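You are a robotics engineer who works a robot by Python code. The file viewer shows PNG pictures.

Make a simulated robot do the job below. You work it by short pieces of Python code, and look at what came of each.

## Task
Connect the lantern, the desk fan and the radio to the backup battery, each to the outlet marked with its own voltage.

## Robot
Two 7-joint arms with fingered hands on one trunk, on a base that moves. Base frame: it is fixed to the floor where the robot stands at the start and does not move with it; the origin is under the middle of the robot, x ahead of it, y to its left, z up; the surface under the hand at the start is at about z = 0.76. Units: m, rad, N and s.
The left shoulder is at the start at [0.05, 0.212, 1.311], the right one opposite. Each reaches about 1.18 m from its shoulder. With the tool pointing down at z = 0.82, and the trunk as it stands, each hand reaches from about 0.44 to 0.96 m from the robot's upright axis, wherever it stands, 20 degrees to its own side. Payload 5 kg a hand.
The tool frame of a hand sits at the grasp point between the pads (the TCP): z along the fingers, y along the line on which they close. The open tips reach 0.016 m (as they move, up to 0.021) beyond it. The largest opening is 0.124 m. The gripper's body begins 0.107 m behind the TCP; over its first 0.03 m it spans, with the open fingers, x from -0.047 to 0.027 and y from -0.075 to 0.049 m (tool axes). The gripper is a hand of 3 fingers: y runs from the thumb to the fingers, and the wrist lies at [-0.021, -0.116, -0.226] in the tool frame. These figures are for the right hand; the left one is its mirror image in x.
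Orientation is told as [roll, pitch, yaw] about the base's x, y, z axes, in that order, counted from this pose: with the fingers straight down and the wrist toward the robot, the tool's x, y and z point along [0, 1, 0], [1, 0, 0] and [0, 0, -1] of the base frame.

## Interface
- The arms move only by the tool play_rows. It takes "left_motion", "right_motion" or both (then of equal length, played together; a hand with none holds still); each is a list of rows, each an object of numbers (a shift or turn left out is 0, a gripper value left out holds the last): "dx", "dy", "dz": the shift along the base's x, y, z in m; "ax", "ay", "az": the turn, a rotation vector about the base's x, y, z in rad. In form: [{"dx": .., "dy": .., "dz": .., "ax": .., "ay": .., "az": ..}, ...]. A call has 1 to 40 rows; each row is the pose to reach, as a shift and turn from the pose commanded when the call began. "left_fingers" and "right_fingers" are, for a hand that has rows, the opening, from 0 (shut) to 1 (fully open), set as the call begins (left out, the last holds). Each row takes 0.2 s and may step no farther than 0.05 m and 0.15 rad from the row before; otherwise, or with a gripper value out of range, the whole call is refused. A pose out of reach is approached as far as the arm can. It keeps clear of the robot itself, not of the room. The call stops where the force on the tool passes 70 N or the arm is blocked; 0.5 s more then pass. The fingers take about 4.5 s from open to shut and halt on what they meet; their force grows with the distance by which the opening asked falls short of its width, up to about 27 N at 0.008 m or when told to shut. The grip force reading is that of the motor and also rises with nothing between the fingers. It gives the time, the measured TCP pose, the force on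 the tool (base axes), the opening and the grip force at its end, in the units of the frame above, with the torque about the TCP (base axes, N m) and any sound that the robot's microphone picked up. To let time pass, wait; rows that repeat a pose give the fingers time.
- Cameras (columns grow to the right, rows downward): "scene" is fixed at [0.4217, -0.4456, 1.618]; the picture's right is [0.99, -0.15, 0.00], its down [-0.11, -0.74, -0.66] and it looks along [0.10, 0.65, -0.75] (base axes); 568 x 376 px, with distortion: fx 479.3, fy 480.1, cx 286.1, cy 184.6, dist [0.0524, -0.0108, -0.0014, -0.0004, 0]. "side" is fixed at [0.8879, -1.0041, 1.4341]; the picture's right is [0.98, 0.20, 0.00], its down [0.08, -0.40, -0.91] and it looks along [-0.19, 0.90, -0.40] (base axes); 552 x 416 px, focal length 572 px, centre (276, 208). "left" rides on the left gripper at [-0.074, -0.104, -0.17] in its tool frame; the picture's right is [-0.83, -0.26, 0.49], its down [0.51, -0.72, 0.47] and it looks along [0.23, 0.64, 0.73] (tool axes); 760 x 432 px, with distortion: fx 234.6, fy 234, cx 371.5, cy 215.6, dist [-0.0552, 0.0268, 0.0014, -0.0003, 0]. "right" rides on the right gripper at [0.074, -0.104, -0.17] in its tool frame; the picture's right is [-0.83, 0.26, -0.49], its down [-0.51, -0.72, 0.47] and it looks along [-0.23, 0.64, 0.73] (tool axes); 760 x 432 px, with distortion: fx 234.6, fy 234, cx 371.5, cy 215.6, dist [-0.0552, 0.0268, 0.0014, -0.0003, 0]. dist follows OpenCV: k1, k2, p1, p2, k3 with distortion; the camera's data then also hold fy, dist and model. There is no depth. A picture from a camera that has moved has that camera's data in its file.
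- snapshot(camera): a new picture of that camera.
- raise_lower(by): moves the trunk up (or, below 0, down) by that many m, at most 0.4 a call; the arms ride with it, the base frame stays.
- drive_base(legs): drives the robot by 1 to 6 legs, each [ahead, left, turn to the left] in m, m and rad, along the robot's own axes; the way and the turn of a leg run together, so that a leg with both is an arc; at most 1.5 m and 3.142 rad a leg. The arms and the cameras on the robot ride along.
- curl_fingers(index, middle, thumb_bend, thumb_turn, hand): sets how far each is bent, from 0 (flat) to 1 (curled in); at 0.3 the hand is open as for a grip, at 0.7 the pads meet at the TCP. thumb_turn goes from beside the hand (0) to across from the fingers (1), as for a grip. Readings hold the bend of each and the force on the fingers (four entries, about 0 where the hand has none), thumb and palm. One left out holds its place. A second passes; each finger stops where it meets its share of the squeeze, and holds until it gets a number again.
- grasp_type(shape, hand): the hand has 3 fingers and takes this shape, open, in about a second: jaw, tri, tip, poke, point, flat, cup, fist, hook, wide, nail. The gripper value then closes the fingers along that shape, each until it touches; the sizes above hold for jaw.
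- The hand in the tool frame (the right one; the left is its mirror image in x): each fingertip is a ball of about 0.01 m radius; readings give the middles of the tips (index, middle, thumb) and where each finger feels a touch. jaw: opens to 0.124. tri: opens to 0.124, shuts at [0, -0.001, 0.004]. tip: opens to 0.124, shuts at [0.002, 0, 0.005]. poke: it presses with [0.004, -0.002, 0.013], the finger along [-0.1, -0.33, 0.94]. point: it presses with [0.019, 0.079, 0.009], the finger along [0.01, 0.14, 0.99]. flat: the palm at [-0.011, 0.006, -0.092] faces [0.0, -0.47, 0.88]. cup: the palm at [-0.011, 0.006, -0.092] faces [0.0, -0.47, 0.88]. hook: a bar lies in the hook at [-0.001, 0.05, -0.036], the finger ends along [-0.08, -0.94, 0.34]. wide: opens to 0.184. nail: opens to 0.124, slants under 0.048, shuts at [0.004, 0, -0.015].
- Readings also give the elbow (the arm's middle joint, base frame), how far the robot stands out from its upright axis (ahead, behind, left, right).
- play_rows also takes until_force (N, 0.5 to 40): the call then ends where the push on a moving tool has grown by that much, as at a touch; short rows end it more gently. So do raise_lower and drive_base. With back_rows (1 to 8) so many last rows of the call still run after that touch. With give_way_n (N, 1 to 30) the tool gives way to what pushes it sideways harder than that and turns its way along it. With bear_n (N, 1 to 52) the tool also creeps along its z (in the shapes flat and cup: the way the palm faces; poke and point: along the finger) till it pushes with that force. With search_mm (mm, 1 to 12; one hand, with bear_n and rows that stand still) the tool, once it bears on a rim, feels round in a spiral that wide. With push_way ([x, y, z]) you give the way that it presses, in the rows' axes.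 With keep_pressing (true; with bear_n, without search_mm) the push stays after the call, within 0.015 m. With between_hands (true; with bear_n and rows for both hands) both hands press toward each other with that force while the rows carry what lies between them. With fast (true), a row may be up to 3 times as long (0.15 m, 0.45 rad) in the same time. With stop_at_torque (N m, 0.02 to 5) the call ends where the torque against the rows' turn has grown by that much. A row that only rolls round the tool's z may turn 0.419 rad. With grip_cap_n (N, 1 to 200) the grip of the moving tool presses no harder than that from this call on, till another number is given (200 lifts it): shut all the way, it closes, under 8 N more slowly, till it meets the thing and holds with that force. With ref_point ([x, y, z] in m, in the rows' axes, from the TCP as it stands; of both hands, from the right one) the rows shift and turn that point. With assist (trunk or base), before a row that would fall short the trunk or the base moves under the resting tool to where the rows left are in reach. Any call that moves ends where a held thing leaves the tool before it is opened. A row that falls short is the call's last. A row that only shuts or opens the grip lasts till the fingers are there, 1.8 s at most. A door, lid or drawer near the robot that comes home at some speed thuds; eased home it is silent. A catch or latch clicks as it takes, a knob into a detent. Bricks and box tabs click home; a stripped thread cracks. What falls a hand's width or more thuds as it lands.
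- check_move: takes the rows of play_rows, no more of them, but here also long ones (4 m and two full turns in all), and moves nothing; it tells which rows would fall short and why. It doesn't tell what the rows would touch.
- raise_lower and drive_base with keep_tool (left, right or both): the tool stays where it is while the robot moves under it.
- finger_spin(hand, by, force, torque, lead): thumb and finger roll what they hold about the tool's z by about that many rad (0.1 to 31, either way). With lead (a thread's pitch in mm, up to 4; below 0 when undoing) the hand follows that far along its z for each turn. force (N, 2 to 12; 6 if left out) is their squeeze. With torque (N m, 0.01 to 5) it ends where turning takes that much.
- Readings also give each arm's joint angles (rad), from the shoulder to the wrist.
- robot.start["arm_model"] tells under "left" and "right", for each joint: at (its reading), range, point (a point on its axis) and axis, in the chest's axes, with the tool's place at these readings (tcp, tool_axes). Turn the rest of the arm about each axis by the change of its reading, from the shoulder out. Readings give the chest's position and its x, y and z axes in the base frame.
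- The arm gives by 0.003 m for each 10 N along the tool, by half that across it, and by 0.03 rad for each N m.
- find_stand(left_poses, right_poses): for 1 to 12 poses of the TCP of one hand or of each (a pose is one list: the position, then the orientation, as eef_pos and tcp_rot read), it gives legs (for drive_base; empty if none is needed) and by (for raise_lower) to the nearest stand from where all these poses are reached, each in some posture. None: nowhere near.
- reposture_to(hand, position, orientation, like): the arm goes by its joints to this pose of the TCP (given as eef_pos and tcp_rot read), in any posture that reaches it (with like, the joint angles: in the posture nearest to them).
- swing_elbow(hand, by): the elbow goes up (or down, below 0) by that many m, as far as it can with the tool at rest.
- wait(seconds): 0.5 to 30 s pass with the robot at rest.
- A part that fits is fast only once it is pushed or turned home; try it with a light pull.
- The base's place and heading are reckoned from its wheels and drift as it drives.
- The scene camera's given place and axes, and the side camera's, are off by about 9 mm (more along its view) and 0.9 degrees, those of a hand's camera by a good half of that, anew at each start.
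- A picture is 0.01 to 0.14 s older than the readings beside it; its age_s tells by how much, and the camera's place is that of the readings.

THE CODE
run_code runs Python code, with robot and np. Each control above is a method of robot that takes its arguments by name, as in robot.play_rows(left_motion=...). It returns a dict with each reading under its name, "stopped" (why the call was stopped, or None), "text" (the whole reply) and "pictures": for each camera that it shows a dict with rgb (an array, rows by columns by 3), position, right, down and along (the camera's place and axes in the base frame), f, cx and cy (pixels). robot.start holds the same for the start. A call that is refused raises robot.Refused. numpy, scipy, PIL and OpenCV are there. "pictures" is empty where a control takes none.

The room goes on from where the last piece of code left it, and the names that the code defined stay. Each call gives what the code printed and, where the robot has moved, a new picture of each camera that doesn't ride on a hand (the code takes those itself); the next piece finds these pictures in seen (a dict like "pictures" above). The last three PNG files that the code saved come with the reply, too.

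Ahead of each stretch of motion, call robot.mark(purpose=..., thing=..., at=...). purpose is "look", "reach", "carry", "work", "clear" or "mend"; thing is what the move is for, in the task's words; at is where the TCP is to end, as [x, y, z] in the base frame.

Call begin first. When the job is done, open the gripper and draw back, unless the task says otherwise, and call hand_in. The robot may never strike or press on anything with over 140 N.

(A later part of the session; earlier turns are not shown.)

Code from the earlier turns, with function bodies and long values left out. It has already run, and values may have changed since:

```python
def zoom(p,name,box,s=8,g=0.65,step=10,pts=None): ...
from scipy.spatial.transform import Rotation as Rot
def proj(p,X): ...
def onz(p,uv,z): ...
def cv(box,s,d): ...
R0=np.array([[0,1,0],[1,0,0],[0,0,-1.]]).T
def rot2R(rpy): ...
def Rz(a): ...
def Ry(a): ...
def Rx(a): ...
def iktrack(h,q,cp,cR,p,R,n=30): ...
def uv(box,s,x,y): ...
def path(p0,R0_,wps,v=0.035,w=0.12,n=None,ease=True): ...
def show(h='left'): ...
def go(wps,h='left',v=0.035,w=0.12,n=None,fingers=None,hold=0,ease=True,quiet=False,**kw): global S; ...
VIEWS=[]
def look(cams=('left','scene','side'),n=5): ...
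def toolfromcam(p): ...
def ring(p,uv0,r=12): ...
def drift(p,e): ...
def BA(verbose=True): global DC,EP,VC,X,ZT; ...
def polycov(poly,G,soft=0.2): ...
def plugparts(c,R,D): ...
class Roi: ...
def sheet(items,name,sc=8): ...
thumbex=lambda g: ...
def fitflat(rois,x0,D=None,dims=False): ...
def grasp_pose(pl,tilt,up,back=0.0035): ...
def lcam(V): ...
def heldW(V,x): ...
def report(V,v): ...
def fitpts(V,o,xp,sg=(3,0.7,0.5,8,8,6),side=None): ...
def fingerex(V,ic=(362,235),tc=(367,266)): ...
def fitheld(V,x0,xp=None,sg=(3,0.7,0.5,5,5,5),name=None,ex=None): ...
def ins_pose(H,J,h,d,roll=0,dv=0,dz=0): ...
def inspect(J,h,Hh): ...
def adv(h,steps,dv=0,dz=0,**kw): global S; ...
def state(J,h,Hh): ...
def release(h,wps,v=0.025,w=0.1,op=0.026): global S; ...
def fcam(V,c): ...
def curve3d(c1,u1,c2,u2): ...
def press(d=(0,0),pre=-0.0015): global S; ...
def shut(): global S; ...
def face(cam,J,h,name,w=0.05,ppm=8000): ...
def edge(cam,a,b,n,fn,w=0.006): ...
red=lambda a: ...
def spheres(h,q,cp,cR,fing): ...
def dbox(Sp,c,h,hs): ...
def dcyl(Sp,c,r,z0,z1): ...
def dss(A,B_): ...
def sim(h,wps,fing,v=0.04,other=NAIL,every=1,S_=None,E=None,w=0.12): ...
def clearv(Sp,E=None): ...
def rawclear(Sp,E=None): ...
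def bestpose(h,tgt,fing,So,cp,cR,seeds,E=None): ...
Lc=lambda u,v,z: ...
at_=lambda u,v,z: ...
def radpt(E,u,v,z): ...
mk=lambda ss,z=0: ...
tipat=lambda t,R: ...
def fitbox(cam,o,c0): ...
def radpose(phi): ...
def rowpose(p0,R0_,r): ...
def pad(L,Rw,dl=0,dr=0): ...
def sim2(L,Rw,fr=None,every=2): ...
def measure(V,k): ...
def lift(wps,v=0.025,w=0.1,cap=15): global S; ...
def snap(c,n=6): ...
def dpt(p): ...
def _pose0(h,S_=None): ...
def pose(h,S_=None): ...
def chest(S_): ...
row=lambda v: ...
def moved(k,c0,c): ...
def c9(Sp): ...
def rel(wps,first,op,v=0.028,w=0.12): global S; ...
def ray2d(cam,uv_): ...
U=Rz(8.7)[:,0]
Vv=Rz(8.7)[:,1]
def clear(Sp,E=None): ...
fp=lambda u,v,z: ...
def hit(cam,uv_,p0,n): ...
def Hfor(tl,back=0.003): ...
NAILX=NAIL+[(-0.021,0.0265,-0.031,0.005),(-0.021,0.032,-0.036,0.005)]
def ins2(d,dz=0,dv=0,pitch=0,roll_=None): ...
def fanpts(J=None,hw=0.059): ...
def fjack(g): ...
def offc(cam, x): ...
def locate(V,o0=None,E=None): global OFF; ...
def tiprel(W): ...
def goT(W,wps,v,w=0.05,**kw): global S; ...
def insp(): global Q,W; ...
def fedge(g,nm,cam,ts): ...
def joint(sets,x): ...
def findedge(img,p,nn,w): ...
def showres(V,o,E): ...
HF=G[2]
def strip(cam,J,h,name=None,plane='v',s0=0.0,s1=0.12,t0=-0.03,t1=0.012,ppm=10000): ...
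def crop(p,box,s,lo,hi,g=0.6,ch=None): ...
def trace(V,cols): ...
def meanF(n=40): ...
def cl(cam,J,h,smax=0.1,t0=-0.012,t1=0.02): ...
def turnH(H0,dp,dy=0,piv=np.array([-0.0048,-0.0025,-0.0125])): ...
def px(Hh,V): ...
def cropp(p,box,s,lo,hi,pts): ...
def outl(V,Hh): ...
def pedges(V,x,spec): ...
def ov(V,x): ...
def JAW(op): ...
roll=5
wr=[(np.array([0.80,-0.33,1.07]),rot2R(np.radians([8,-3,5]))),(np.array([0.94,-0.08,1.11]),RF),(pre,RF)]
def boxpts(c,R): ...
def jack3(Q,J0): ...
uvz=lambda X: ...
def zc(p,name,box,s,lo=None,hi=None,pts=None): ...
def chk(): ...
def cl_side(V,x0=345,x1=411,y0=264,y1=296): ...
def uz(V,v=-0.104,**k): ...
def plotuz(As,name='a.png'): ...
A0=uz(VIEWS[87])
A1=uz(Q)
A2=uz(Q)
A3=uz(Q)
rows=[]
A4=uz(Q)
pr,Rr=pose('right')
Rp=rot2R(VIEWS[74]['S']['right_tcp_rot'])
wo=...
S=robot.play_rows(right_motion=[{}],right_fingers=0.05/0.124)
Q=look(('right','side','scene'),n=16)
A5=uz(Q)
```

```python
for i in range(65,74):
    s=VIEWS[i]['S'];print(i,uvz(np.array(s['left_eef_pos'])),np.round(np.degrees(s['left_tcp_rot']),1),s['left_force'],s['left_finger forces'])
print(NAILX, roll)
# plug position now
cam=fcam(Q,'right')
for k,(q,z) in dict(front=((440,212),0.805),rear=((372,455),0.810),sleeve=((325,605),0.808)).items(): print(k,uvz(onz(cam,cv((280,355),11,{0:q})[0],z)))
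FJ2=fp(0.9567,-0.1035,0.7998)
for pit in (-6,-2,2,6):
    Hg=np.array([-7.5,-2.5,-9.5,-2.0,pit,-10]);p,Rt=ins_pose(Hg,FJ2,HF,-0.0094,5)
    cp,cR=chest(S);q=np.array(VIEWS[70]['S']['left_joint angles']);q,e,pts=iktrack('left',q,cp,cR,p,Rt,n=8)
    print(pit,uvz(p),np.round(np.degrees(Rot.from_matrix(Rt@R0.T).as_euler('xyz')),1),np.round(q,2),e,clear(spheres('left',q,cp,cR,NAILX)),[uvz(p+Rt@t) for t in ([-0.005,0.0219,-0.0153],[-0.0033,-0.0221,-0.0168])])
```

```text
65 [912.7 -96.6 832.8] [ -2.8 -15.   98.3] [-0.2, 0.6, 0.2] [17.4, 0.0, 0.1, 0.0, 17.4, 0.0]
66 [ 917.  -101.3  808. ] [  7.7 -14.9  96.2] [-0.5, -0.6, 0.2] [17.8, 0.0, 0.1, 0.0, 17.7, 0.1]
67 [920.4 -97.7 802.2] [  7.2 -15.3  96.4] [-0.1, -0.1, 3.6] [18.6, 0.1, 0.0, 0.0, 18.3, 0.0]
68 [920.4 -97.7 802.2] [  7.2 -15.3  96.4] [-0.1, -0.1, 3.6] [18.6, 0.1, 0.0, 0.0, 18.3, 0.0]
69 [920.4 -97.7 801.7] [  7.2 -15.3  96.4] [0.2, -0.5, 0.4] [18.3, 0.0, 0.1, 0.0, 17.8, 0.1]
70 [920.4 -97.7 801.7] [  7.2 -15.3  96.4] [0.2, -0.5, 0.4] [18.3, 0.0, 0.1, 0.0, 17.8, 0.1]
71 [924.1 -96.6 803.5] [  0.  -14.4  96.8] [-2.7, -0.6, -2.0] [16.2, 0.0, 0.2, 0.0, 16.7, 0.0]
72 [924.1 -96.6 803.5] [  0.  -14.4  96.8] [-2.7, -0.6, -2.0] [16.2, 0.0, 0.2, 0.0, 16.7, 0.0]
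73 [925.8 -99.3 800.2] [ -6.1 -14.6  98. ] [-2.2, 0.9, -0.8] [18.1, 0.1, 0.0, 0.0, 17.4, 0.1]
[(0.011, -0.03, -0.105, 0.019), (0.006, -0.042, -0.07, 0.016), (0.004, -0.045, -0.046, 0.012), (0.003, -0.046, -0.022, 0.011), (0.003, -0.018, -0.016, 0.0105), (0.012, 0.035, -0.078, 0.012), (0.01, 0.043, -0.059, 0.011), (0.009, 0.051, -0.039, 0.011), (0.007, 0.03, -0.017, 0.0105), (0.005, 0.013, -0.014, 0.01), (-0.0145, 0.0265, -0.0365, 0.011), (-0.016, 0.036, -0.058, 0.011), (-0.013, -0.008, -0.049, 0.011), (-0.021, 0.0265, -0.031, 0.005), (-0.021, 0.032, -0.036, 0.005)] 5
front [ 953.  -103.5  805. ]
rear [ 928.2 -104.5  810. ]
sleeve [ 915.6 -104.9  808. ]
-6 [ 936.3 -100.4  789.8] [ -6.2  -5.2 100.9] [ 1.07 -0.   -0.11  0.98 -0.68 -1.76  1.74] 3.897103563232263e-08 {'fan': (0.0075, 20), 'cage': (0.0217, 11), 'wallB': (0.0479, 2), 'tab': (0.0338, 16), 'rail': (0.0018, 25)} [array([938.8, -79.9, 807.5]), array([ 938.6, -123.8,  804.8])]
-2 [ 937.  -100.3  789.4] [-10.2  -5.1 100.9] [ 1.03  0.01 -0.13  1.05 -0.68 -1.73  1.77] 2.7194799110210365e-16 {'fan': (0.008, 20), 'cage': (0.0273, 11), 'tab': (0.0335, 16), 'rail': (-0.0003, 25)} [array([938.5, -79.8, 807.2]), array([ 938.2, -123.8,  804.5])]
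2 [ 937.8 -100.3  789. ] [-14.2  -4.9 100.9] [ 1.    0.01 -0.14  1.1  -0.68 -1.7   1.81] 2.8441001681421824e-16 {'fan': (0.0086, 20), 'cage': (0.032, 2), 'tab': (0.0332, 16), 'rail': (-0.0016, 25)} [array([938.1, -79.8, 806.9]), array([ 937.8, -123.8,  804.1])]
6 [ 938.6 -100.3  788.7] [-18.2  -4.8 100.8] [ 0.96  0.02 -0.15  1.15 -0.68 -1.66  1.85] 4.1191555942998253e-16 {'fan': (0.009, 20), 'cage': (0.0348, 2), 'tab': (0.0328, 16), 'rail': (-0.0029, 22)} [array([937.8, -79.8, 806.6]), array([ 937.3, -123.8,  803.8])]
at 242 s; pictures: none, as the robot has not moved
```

```python
for rl in (10,15):
  for pit in (-10,-6,-2):
    Hg=np.array([-6.0,-2.5,-9.0,-2.0,pit,-10]);p,Rt=ins_pose(Hg,FJ2,HF,-0.0094,rl)
    cp,cR=chest(S);q=np.array(VIEWS[70]['S']['left_joint angles']);q,e,pts=iktrack('left',q,cp,cR,p,Rt,n=8)
    print(rl,pit,uvz(p),np.round(np.degrees(Rot.from_matrix(Rt@R0.T).as_euler('xyz')),1),np.round(q,2),round(e,4),clear(spheres('left',q,cp,cR,NAILX)),[uvz(p+Rt@t).tolist() for t in ([-0.005,0.0219,-0.0153],[-0.0033,-0.0221,-0.0168],[-0.003,0.005,-0.011],[-0.003,-0.008,-0.012])])
for i in (66,67,69,71,73):
    s=VIEWS[i]['S'];cp,cR=chest(s);print(i,clear(spheres('left',np.array(s['left_joint angles']),cp,cR,NAILX)),s.get('left_touch'))
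```

```text
10 -10 [937.1 -99.6 791.2] [ -2.4 -10.3 100.9] [ 1.13 -0.02 -0.12  0.86 -0.76 -1.79  1.73] 0.0 {'fan': (0.0025, 13), 'cage': (0.014, 12), 'wallB': (0.0342, 2), 'tab': (0.0333, 16), 'rail': (0.0071, 25)} [[940.7, -80.7, 810.3], [940.6, -124.3, 803.8], [939.5, -96.6, 803.0], [940.0, -109.6, 801.6]]
10 -6 [937.7 -99.6 790.8] [ -6.4 -10.2 100.9] [ 1.09 -0.01 -0.15  0.93 -0.74 -1.76  1.76] 0.0 {'fan': (0.0061, 20), 'cage': (0.0202, 11), 'wallB': (0.0464, 2), 'tab': (0.0331, 16), 'rail': (0.0047, 25)} [[940.3, -80.7, 810.2], [940.1, -124.3, 803.7], [939.4, -96.6, 802.8], [939.8, -109.5, 801.4]]
10 -2 [938.4 -99.5 790.5] [-10.4 -10.1 100.9] [ 1.05  0.01 -0.17  1.   -0.73 -1.74  1.8 ] 0.0 {'fan': (0.0067, 20), 'cage': (0.0259, 11), 'tab': (0.0328, 16), 'rail': (0.0023, 25)} [[939.9, -80.7, 810.0], [939.6, -124.2, 803.5], [939.3, -96.5, 802.5], [939.6, -109.5, 801.2]]
15 -10 [937.1 -98.9 791.5] [ -2.5 -15.3 100.9] [ 1.14 -0.03 -0.16  0.8  -0.81 -1.79  1.76] 0.0 {'fan': (0.0009, 13), 'cage': (0.014, 12), 'wallB': (0.0342, 2), 'tab': (0.0297, 15), 'rail': (0.0086, 25)} [[940.7, -81.7, 812.3], [940.6, -124.6, 802.0], [939.5, -96.9, 803.6], [940.0, -109.7, 801.1]]
15 -6 [937.7 -98.8 791.2] [ -6.5 -15.2 100.9] [ 1.1  -0.01 -0.19  0.88 -0.8  -1.77  1.79] 0.0 {'fan': (0.005, 13), 'cage': (0.0202, 11), 'wallB': (0.0464, 2), 'tab': (0.0295, 15), 'rail': (0.0061, 25)} [[940.3, -81.7, 812.1], [940.1, -124.5, 801.8], [939.4, -96.9, 803.4], [939.8, -109.7, 800.9]]
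15 -2 [938.4 -98.7 790.8] [-10.5 -15.1 100.9] [ 1.06  0.   -0.21  0.95 -0.79 -1.75  1.82] 0.0 {'fan': (0.0067, 20), 'cage': (0.0259, 11), 'tab': (0.0293, 15), 'rail': (0.0037, 25)} [[939.9, -81.6, 811.9], [939.6, -124.5, 801.6], [939.3, -96.8, 803.1], [939.6, -109.6, 800.7]]
66 {'fan': (0.0166, 19), 'cage': (0.0163, 11), 'wallB': (0.0333, 2), 'tab': (0.0469, 15), 'rail': (0.0063, 15)} [[-0.0047, 0.0049, -0.0118], None, [-0.0036, -0.0082, -0.0126]]
67 {'fan': (0.012, 19), 'cage': (0.0142, 11), 'wallB': (0.0316, 2), 'tab': (0.041, 15), 'rail': (0.0091, 15)} [[-0.006, 0.0044, -0.0105], None, [-0.0051, -0.0075, -0.0131]]
69 {'fan': (0.0116, 19), 'cage': (0.0139, 11), 'wallB': (0.0316, 2), 'tab': (0.0409, 15), 'rail': (0.0094, 15)} [[-0.0059, 0.005, -0.0129], None, [-0.0046, -0.0083, -0.0137]]
71 {'fan': (0.0133, 19), 'cage': (0.0209, 11), 'wallB': (0.048, 2), 'tab': (0.0434, 15), 'rail': (0.0113, 15)} [[-0.0076, 0.0052, -0.0126], None, [-0.0052, -0.0076, -0.0143]]
73 {'fan': (0.0151, 20), 'cage': (0.0299, 11), 'tab': (0.0412, 15), 'rail': (0.0108, 15)} [[-0.0084, 0.0052, -0.013], None, [-0.0065, -0.0077, -0.0144]]
at 242 s; pictures: none, as the robot has not moved
```

```python
Hg=np.array([-6.7,-2.5,-9.0,-2.0,-6,-10]);PG,RG=ins_pose(Hg,FJ2,HF,-0.0094,13)
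PG0=PG+[0,0,0.003]
pl,Rl=pose('left');pr,Rr=pose('right')
hov=PG0+fp(-0.006,0,0.034)
wl2=[(fp(0.82,-0.075,0.885),Rot.from_rotvec(0.5*Rot.from_matrix(RG@Rl.T).as_rotvec()).as_matrix()@Rl),(PG0+fp(-0.025,0,0.066),RG),(hov,RG)]
wo=[(pr+[0,0,0.03],Rr),(pr+[0,0,0.065]-0.002*U,Rr),(np.array([0.93,-0.07,1.11]),Rr),(np.array([0.80,-0.33,1.07]),wr[0][1]),(np.array([0.72,-0.45,0.97]),Rp)]
lr=path(pl,Rl,wl2,0.025,0.1);rr=path(pr,Rr,wo,0.035,0.1);print(len(lr),len(rr))
```

```text
12 22
at 242 s; pictures: none, as the robot has not moved
```

```python
Lr,Rr_=pad(lr,rr,dl=10)
sim2(Lr,Rr_,fr=JAW(0.05),every=1)
```

```text
0 e 0.000 0.000 L {} R {'cage': (-0.0029, 20), 'wallB': (0.0226, 23)} (0.084, (2, 26))
1 e 0.000 0.000 L {} R {'cage': (0.0105, 16), 'wallB': (0.0228, 23)} (0.099, (2, 26))
2 e 0.000 0.000 L {} R {'cage': (0.0353, 16), 'wallB': (0.0258, 23)} (0.117, (2, 26))
3 e 0.000 0.000 L {} R {'wallB': (0.0382, 23)} (0.136, (2, 0))
4 e 0.000 0.000 L {} R {} (0.143, (2, 0))
5 e 0.000 0.000 L {} R {} (0.151, (2, 0))
6 e 0.000 0.000 L {} R {} (0.147, (2, 14))
7 e 0.000 0.000 L {} R {} (0.139, (2, 14))
8 e 0.000 0.000 L {} R {} (0.136, (2, 14))
9 e 0.000 0.000 L {} R {} (0.14, (2, 14))
10 e 0.000 0.000 L {} R {} (0.14, (2, 15))
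11 e 0.000 0.000 L {} R {} (0.14, (2, 15))
12 e 0.000 0.000 L {} R {} (0.149, (2, 16))
13 e 0.000 0.000 L {} R {} (0.147, (0, 15))
14 e 0.000 0.000 L {} R {} (0.152, (0, 15))
15 e 0.000 0.000 L {} R {} (0.161, (0, 20))
16 e 0.000 0.000 L {} R {} (0.168, (0, 20))
17 e 0.000 0.000 L {} R {} (0.171, (26, 16))
18 e 0.000 0.000 L {} R {} (0.177, (26, 20))
19 e 0.000 0.000 L {'fan': (0.0352, 15), 'cage': (0.0417, 11), 'rail': (0.041, 15)} R {} (0.196, (26, 19))
20 e 0.000 0.000 L {'fan': (0.019, 15), 'cage': (0.0314, 11), 'rail': (0.0293, 15)} R {} (0.213, (26, 11))
21 e 0.000 0.000 L {'fan': (0.0143, 15), 'cage': (0.0271, 11), 'rail': (0.0247, 15)} R {} (0.219, (27, 2))
[ 1.07 -0.15  0.1   1.02 -1.07 -1.71  1.62] [ 1.79  1.01 -1.7   2.22 -2.4   1.24 -1.78]
22 ['every row is in reach']
at 242 s; pictures: scene, side
```

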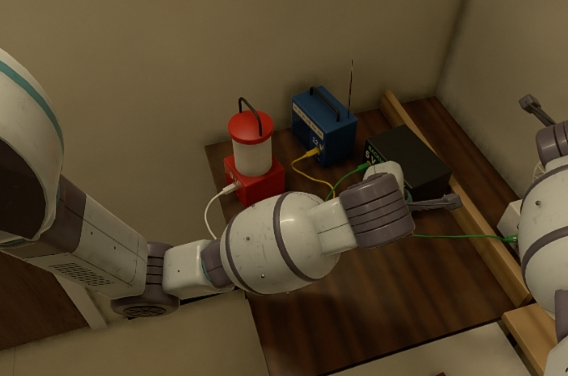

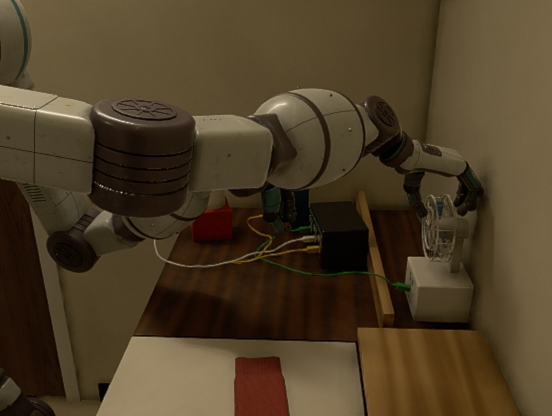

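```python
rr2=[row([0,0,0.004])]+[rr[0],row([0,0,0.026])]+rr[1:]
Lr,Rr_=pad(lr,rr2,dl=12)
robot.mark(purpose='mend',thing='desk fan plug',at=[float(x) for x in hov])
S=robot.play_rows(left_motion=Lr,right_motion=Rr_);show('left');show('right')
Q=look(('left','side','scene'),n=12)
zoom(Q['left'],'a.png',(300,170,470,330),7,pts=proj(lcam(Q),[FJ2]))
zc(Q['side'],'b.png',(340,165,490,335),6)
zc(Q['scene'],'c.png',(450,150,568,290),7)
```

```text
t 247.5 stop None pos [0.9319 0.0408 0.8303] rot [-0.114 -0.234  1.76 ] F [0.7, 0.5, -0.7] M [0.02, 0.01, 0.03] open 0.0247 grip 0.1 [0.0, 0.0, 0.1, 0.0, 0.0, 0.0]
   tips [[-0.005, 0.0219, -0.0153], [0.0129, -0.0037, -0.0568], [-0.0033, -0.0221, -0.0168]] q [ 1.079  0.024 -0.229  1.028 -0.731 -1.861  1.73 ] elbow [ 0.482  -0.0623  0.979 ]
    left joints allow a turn about the tool's z of : [4.014, -0.873]
    right joints allow a turn about the tool's z of : [5.236, -0.873]
    stops so far : 1
t 247.5 stop None pos [ 0.7192 -0.4503  0.9692] rot [-0.005  0.006  0.029] F [-0.5, -0.2, -0.3] M [0.02, 0.03, 0.03] open 0.0508 grip 0.2 [0.0, 0.0, 0.1, 0.0, 0.0, 0.0]
   tips [[0.0079, 0.035, 0.0043], [-0.0159, 0.0348, 0.0048], [-0.0006, -0.0361, 0.0033]] q [ 1.773  1.007 -1.693  2.218 -2.414  1.251 -1.77 ] elbow [ 0.4328 -0.8767  1.2649]
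    left joints allow a turn about the tool's z of : [4.014, -0.873]
    right joints allow a turn about the tool's z of : [5.236, -0.873]
    stops so far : 1
view 94
at 247 s; pictures: scene, side, a.png, b.png, c.png
```

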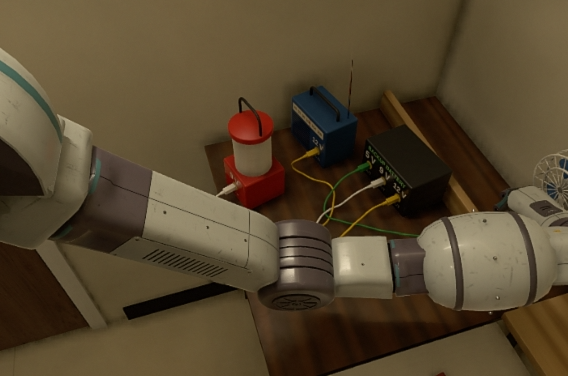

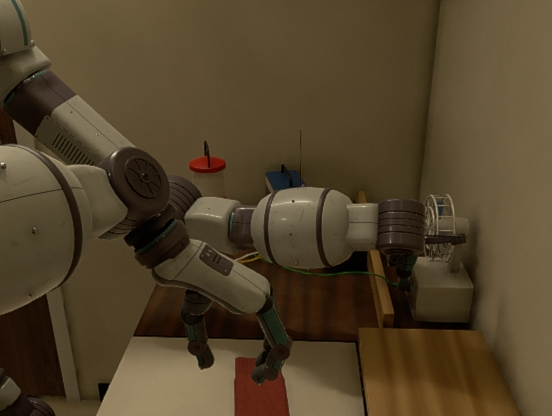

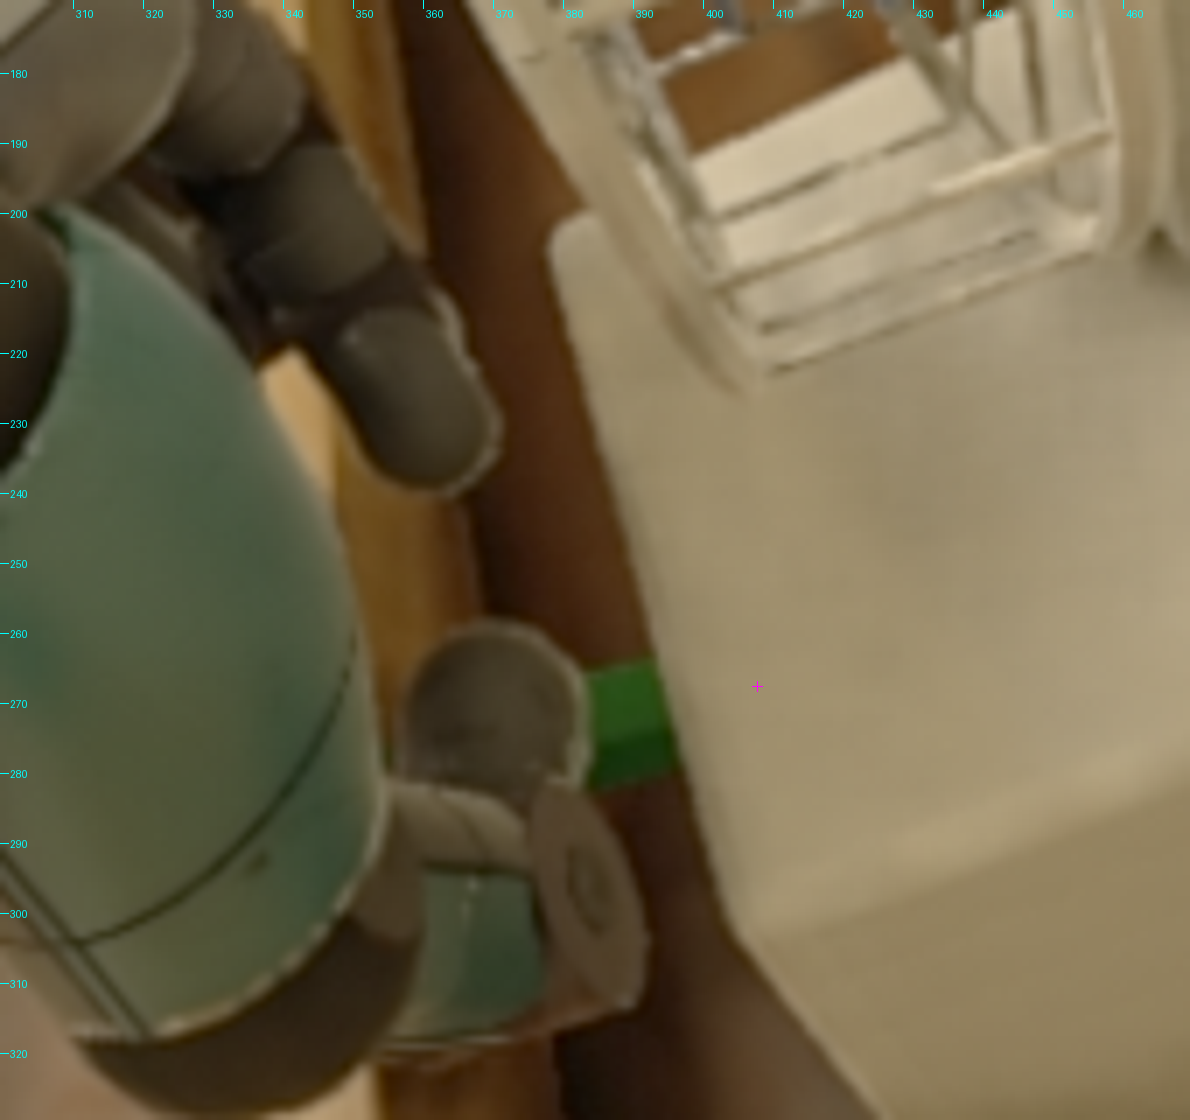

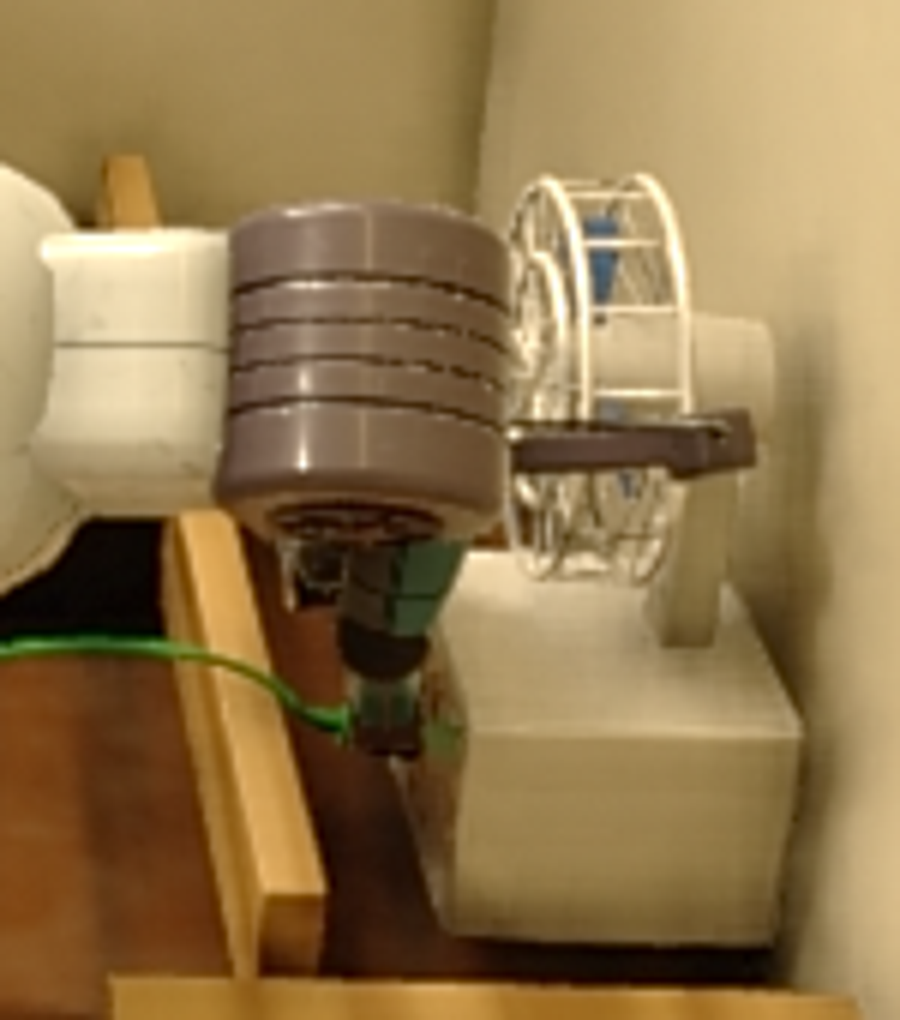

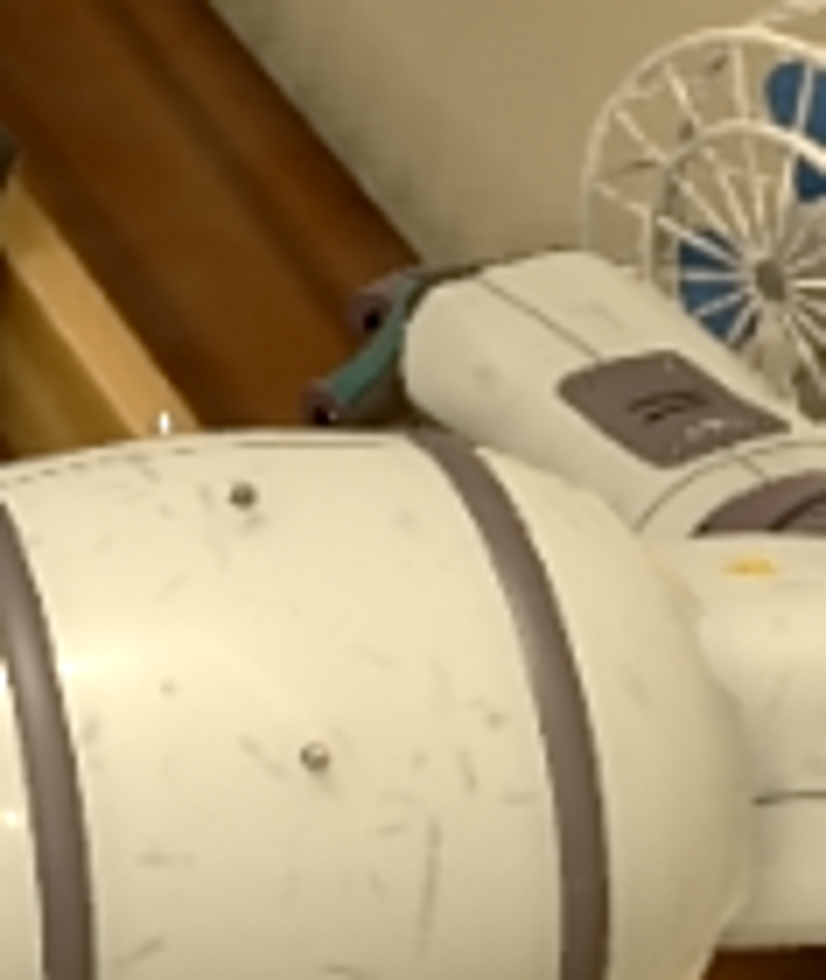

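```python
Rw=Rz(HF+1)@Ry(10)@Rx(-7);cw=FJ2+[0,0,0.0008]-Rw[:,0]*0.0138
pts=boxpts(cw,Rw)+[fp(0.9567,v,0.844) for v in (-0.1635,-0.1335,-0.1035,-0.0735,-0.0435)]+[fp(0.9055,v,0.817) for v in (-0.05,0,0.05,0.1)]
zoom(Q['left'],'a.png',(330,190,430,320),9,pts=proj(lcam(Q),pts))
print(uvz(toolfromcam(Q['left'])[0]),uvz(pose('left',S)[0]),uvz(hov),uvz(PG0))
```

```text
[930.  -98.7 829.2] [928.4 -99.2 830.3] [931.  -99.1 827.9] [937.  -99.1 793.9]
at 247 s; pictures: a.png
```

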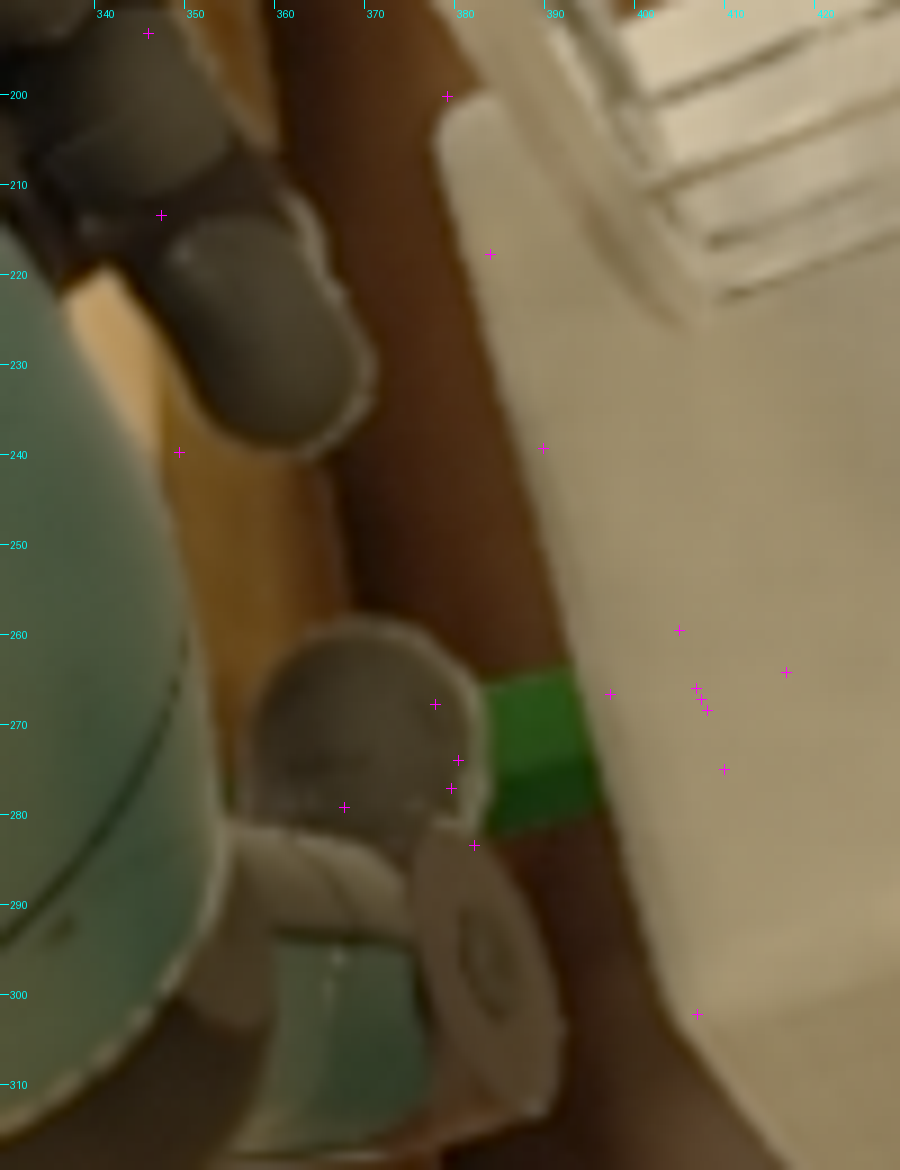

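```python
PG1=PG0-0.0023*U
robot.mark(purpose='mend',thing='desk fan plug',at=[float(x) for x in PG1])
goT(Q,[(PG1+[0,0,0.012],RG),(PG1,RG)],0.005,until_force=3);print(S.get('left_touch'))
Q=look(('left','side'),n=10)
zoom(Q['left'],'a.png',(330,190,430,320),9,pts=proj(lcam(Q),[q-0.0023*U for q in pts]))
zc(Q['side'],'b.png',(340,225,490,335),8)
print(uvz(toolfromcam(Q['left'])[0]),uvz(PG1))
```

```text
t 250.5 None F [ 0.3  0.6 -0.3] M [0.05, 0.0, -0.01] [0.0, 0.0, 0.1, 0.0, 0.0, 0.0] None [ 1.09  0.01 -0.22  0.91 -0.73 -1.79  1.79]
None
view 95
[936.6 -97.8 792.5] [934.7 -99.1 793.9]
at 251 s; pictures: scene, side, a.png, b.png
```

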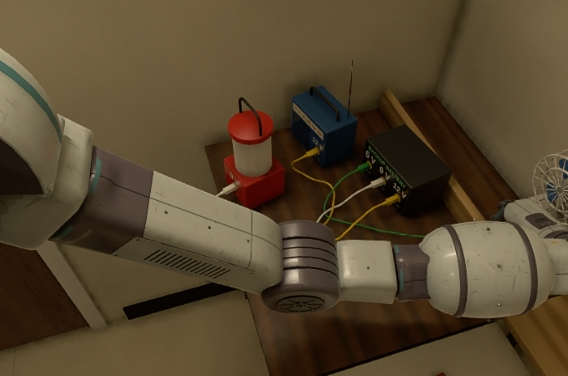

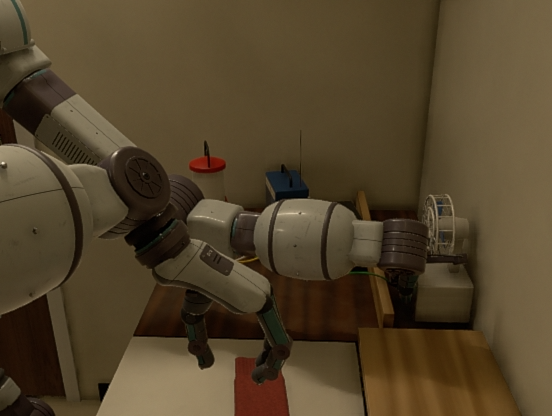

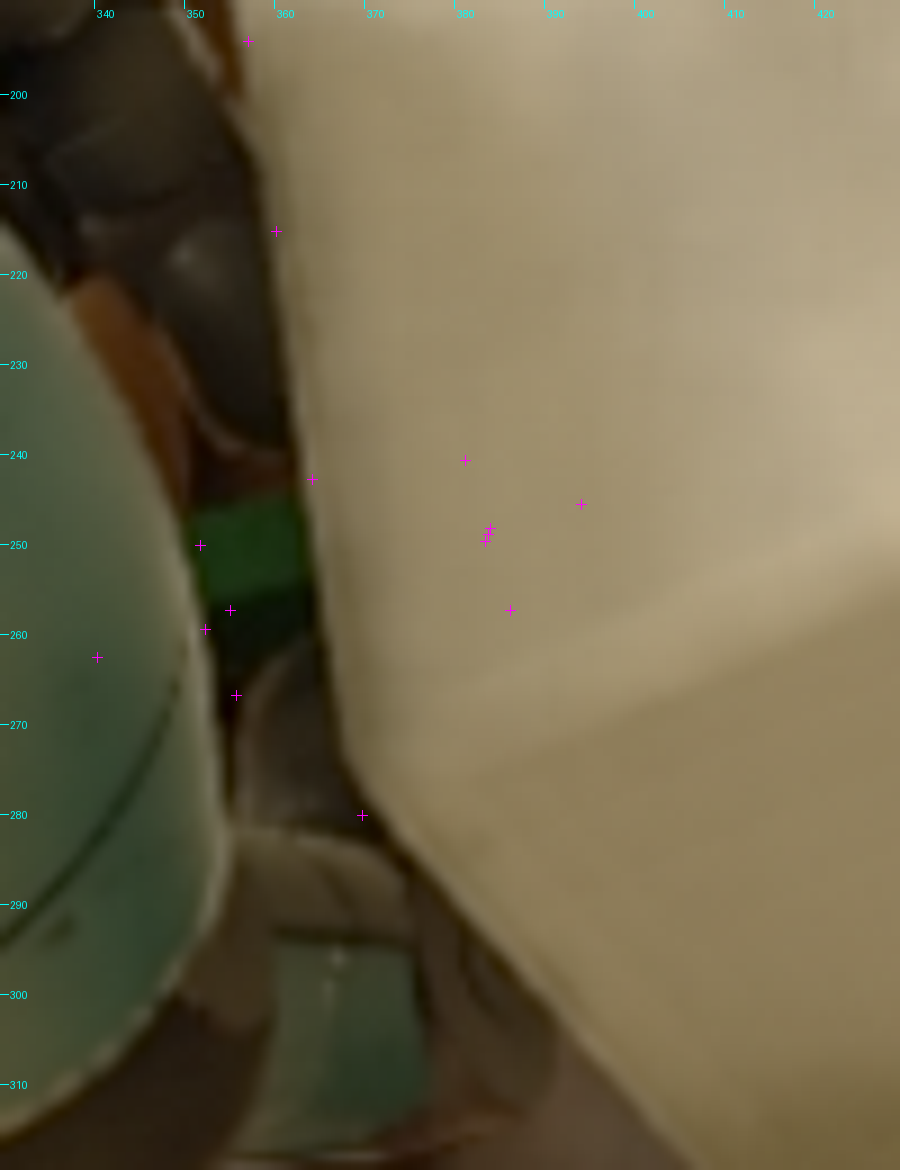

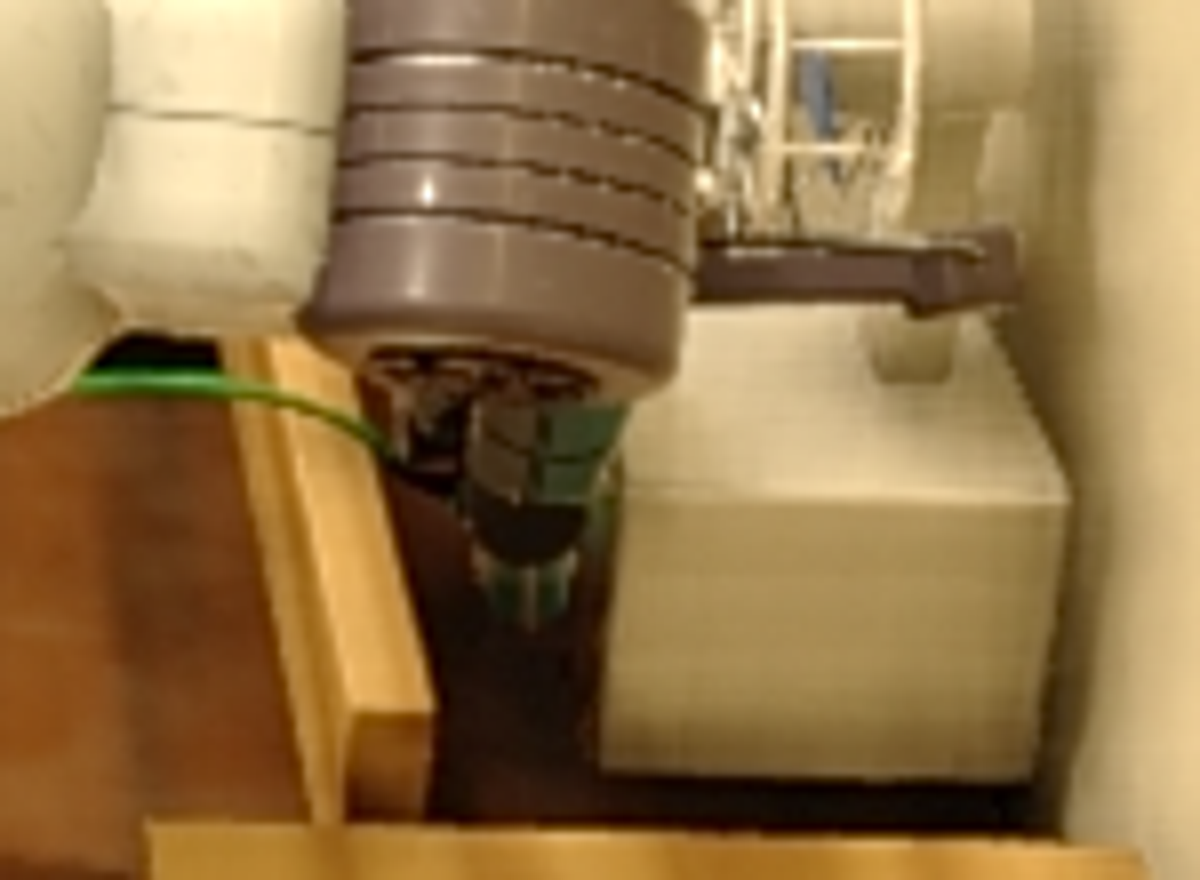

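```python
S=robot.play_rows(left_motion=[row(fp(0,0.0006,0.0008))]*4,left_fingers=0.0,grip_cap_n=18);show('left')
def cab(Q):
    A=uz(Q,x0=352,x1=391,y0=266,y1=290);return A
Q=look(('left','side'),n=10)
zoom(Q['left'],'c.png',(330,210,400,290),11)
zc(Q['side'],'b.png',(340,245,490,335),8)
A6=cab(Q);plotuz([A5,A6])
```

```text
t 251.9 stop None pos [0.9388 0.0435 0.7917] rot [-0.108 -0.229  1.757] F [0.8, 0.1, 0.0] M [-0.01, 0.0, -0.01] open 0.0094 grip 18.5 [5.9, 0.0, 0.1, 0.0, 4.9, 0.0]
   tips [[-0.0059, 0.0109, -0.0148], [0.0126, -0.0039, -0.0587], [-0.003, -0.0181, -0.0172]] q [ 1.091  0.012 -0.216  0.918 -0.726 -1.789  1.787] elbow [ 0.4836 -0.0669  0.9811]
    left_mean force : [-0.17, 0.47, 0.36]
    left_touch : [[-0.0058, 0.003, -0.0165], None, [-0.0037, -0.0098, -0.015]]
    right_mean force : [0.02, 0.02, 0.06]
    left joints allow a turn about the tool's z of : [3.84, -0.698]
    stops so far : 1
view 96
code168:7: RuntimeWarning: invalid value encountered in scalar divide
  w=np.clip(col[lo:hi]-0.3*col.max(),0,None);out.append((x,y0+lo+(w*np.arange(hi-lo)).sum()/w.sum()))
Traceback (most recent call last):
  File "code168", line 10, in uz
    c=cl_side(V,**k);cam=fcam(V,'side');P=np.array([hit(cam,q-[1.3,0.5],fp(0,v,0),Vv) for q in c]);return np.c_[P@U,P[:,2]]*1e3
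                                                    ~~~^^^^^^^^^^^^^^^^^^^^^^^^^^^^^^
  File "code112", line 3, in hit
    a=np.array(onz(cam,uv_,0.8)).ravel();o=np.array(cam['position']);t=((p0-o)@n)/((a-o)@n);return o+t*(a-o)
               ~~~^^^^^^^^^^^^^
  File "code3", line 26, in onz
    d=ray(p,uv);o=np.asarray(p['position']);return o+d*(z-o[2])/d[2]
  File "code3", line 23, in ray
    x,y=least_squares(f,[xd,yd]).x
        ~~~~~~~~~~~~~^^^^^^^^^^^
ValueError: Initial guess is outside of provided bounds
at 252 s; pictures: scene, side, c.png, b.png
```

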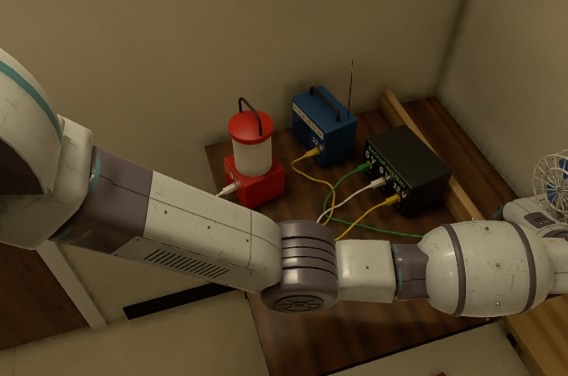

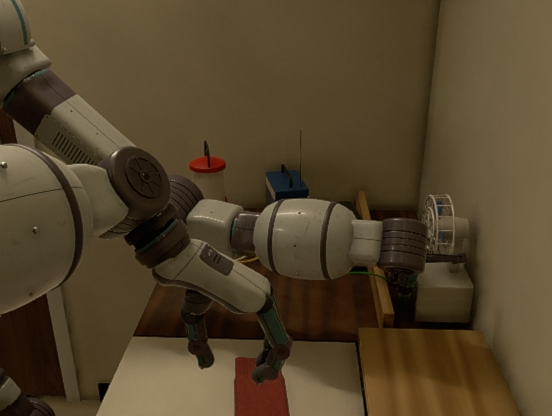

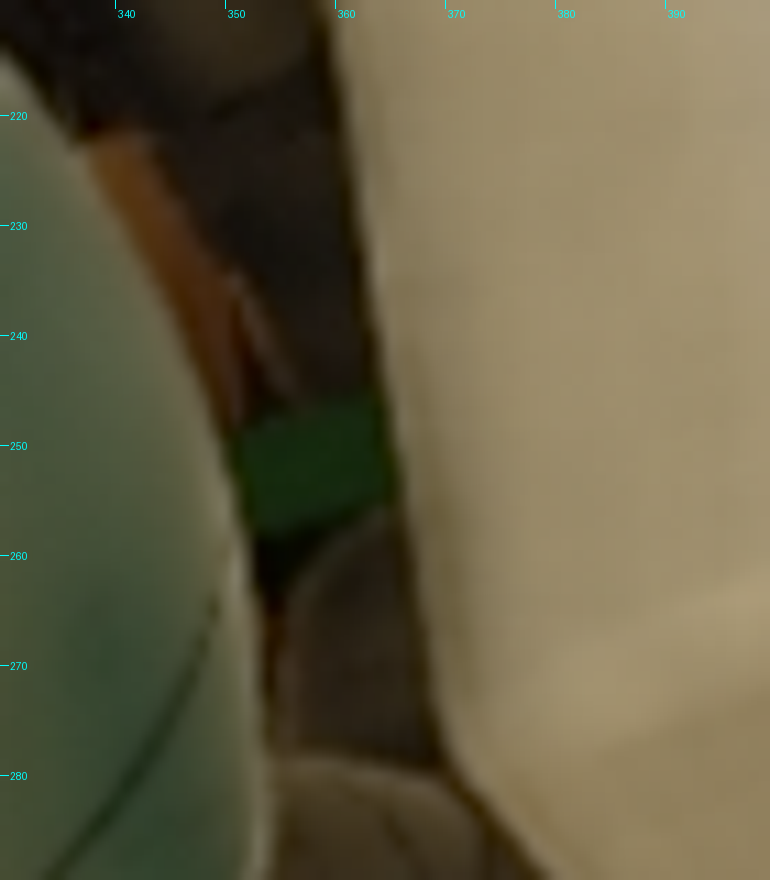

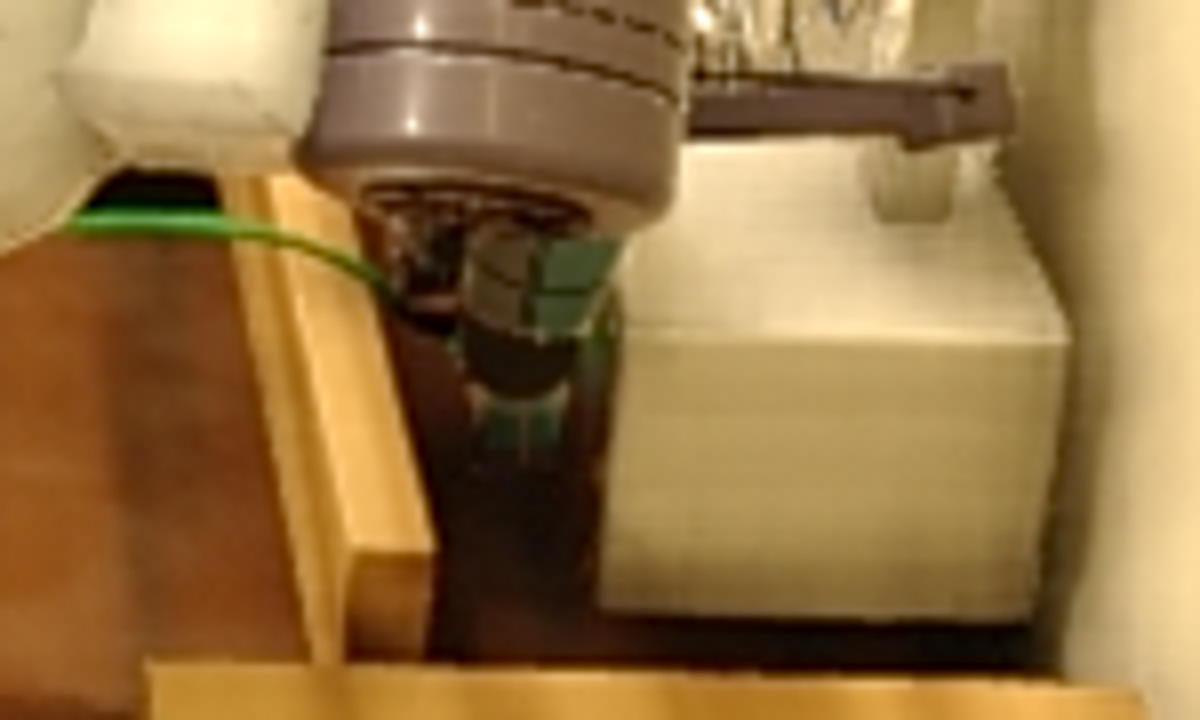

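```python
def cl_side(V,x0=345,x1=411,y0=264,y1=296):
    a=np.asarray(V['side']['rgb'],np.float32);out=[]
    g=a[...,1]-0.72*a[...,0]-0.28*a[...,2]
    for x in range(x0,x1):
        col=g[y0:y1,x];k=int(col.argmax());lo,hi=max(0,k-5),min(len(col),k+6)
        if col.max()<4: continue
        w=np.clip(col[lo:hi]-0.3*col.max(),0,None);out.append((x,y0+lo+(w*np.arange(hi-lo)).sum()/w.sum()))
    return np.array(out)
def rws(L):
    o=[]
    for du,dv,dz,pit in L:
        r_=row(fp(du,dv,dz)/1e3);a=Vv*np.radians(pit);r_.update(ax=float(a[0]),ay=float(a[1]));o.append(r_)
    return o
robot.mark(purpose='work',thing='desk fan plug',at=[float(x) for x in PG1+fp(0.003,0,-0.004)])
S=robot.play_rows(left_motion=rws([(0.4,0,-0.8,-0.5),(1.2,0,-1.9,-1.2),(2.2,0,-3.0,-1.9),(3.4,0,-4.0,-2.5),(4.6,0,-4.5,-3)]),until_force=12);show('left')
print('F',np.round(Rz(HF).T@S['left_force'],1))
Q=look(('left','side'),n=10)
zoom(Q['left'],'c.png',(330,210,400,290),11)
zc(Q['side'],'b.png',(340,245,490,335),8)
A6=cab(Q);plotuz([A5,A6])
```

```text
t 253.2 stop None pos [0.943  0.0447 0.7921] rot [-0.163 -0.23   1.776] F [-6.6, 0.1, 4.7] M [0.01, -0.15, 0.01] open 0.0065 grip 17.4 [16.9, 0.1, 0.0, 0.0, 15.6, 0.1]
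   tips [[-0.0056, 0.0099, -0.0149], [0.0129, -0.0038, -0.071], [-0.002, -0.0168, -0.0172]] q [ 1.077  0.012 -0.218  0.934 -0.735 -1.763  1.831] elbow [ 0.4823 -0.068   0.9804]
    left_touch : [[-0.0053, 0.0046, -0.0164], None, [-0.002, -0.0092, -0.0158]]
    left joints allow a turn about the tool's z of : [4.014, -0.698]
    stops so far : 1
F [-6.5  1.1  4.7]
view 97
at 253 s; pictures: scene, side, c.png, b.png, a.png
```

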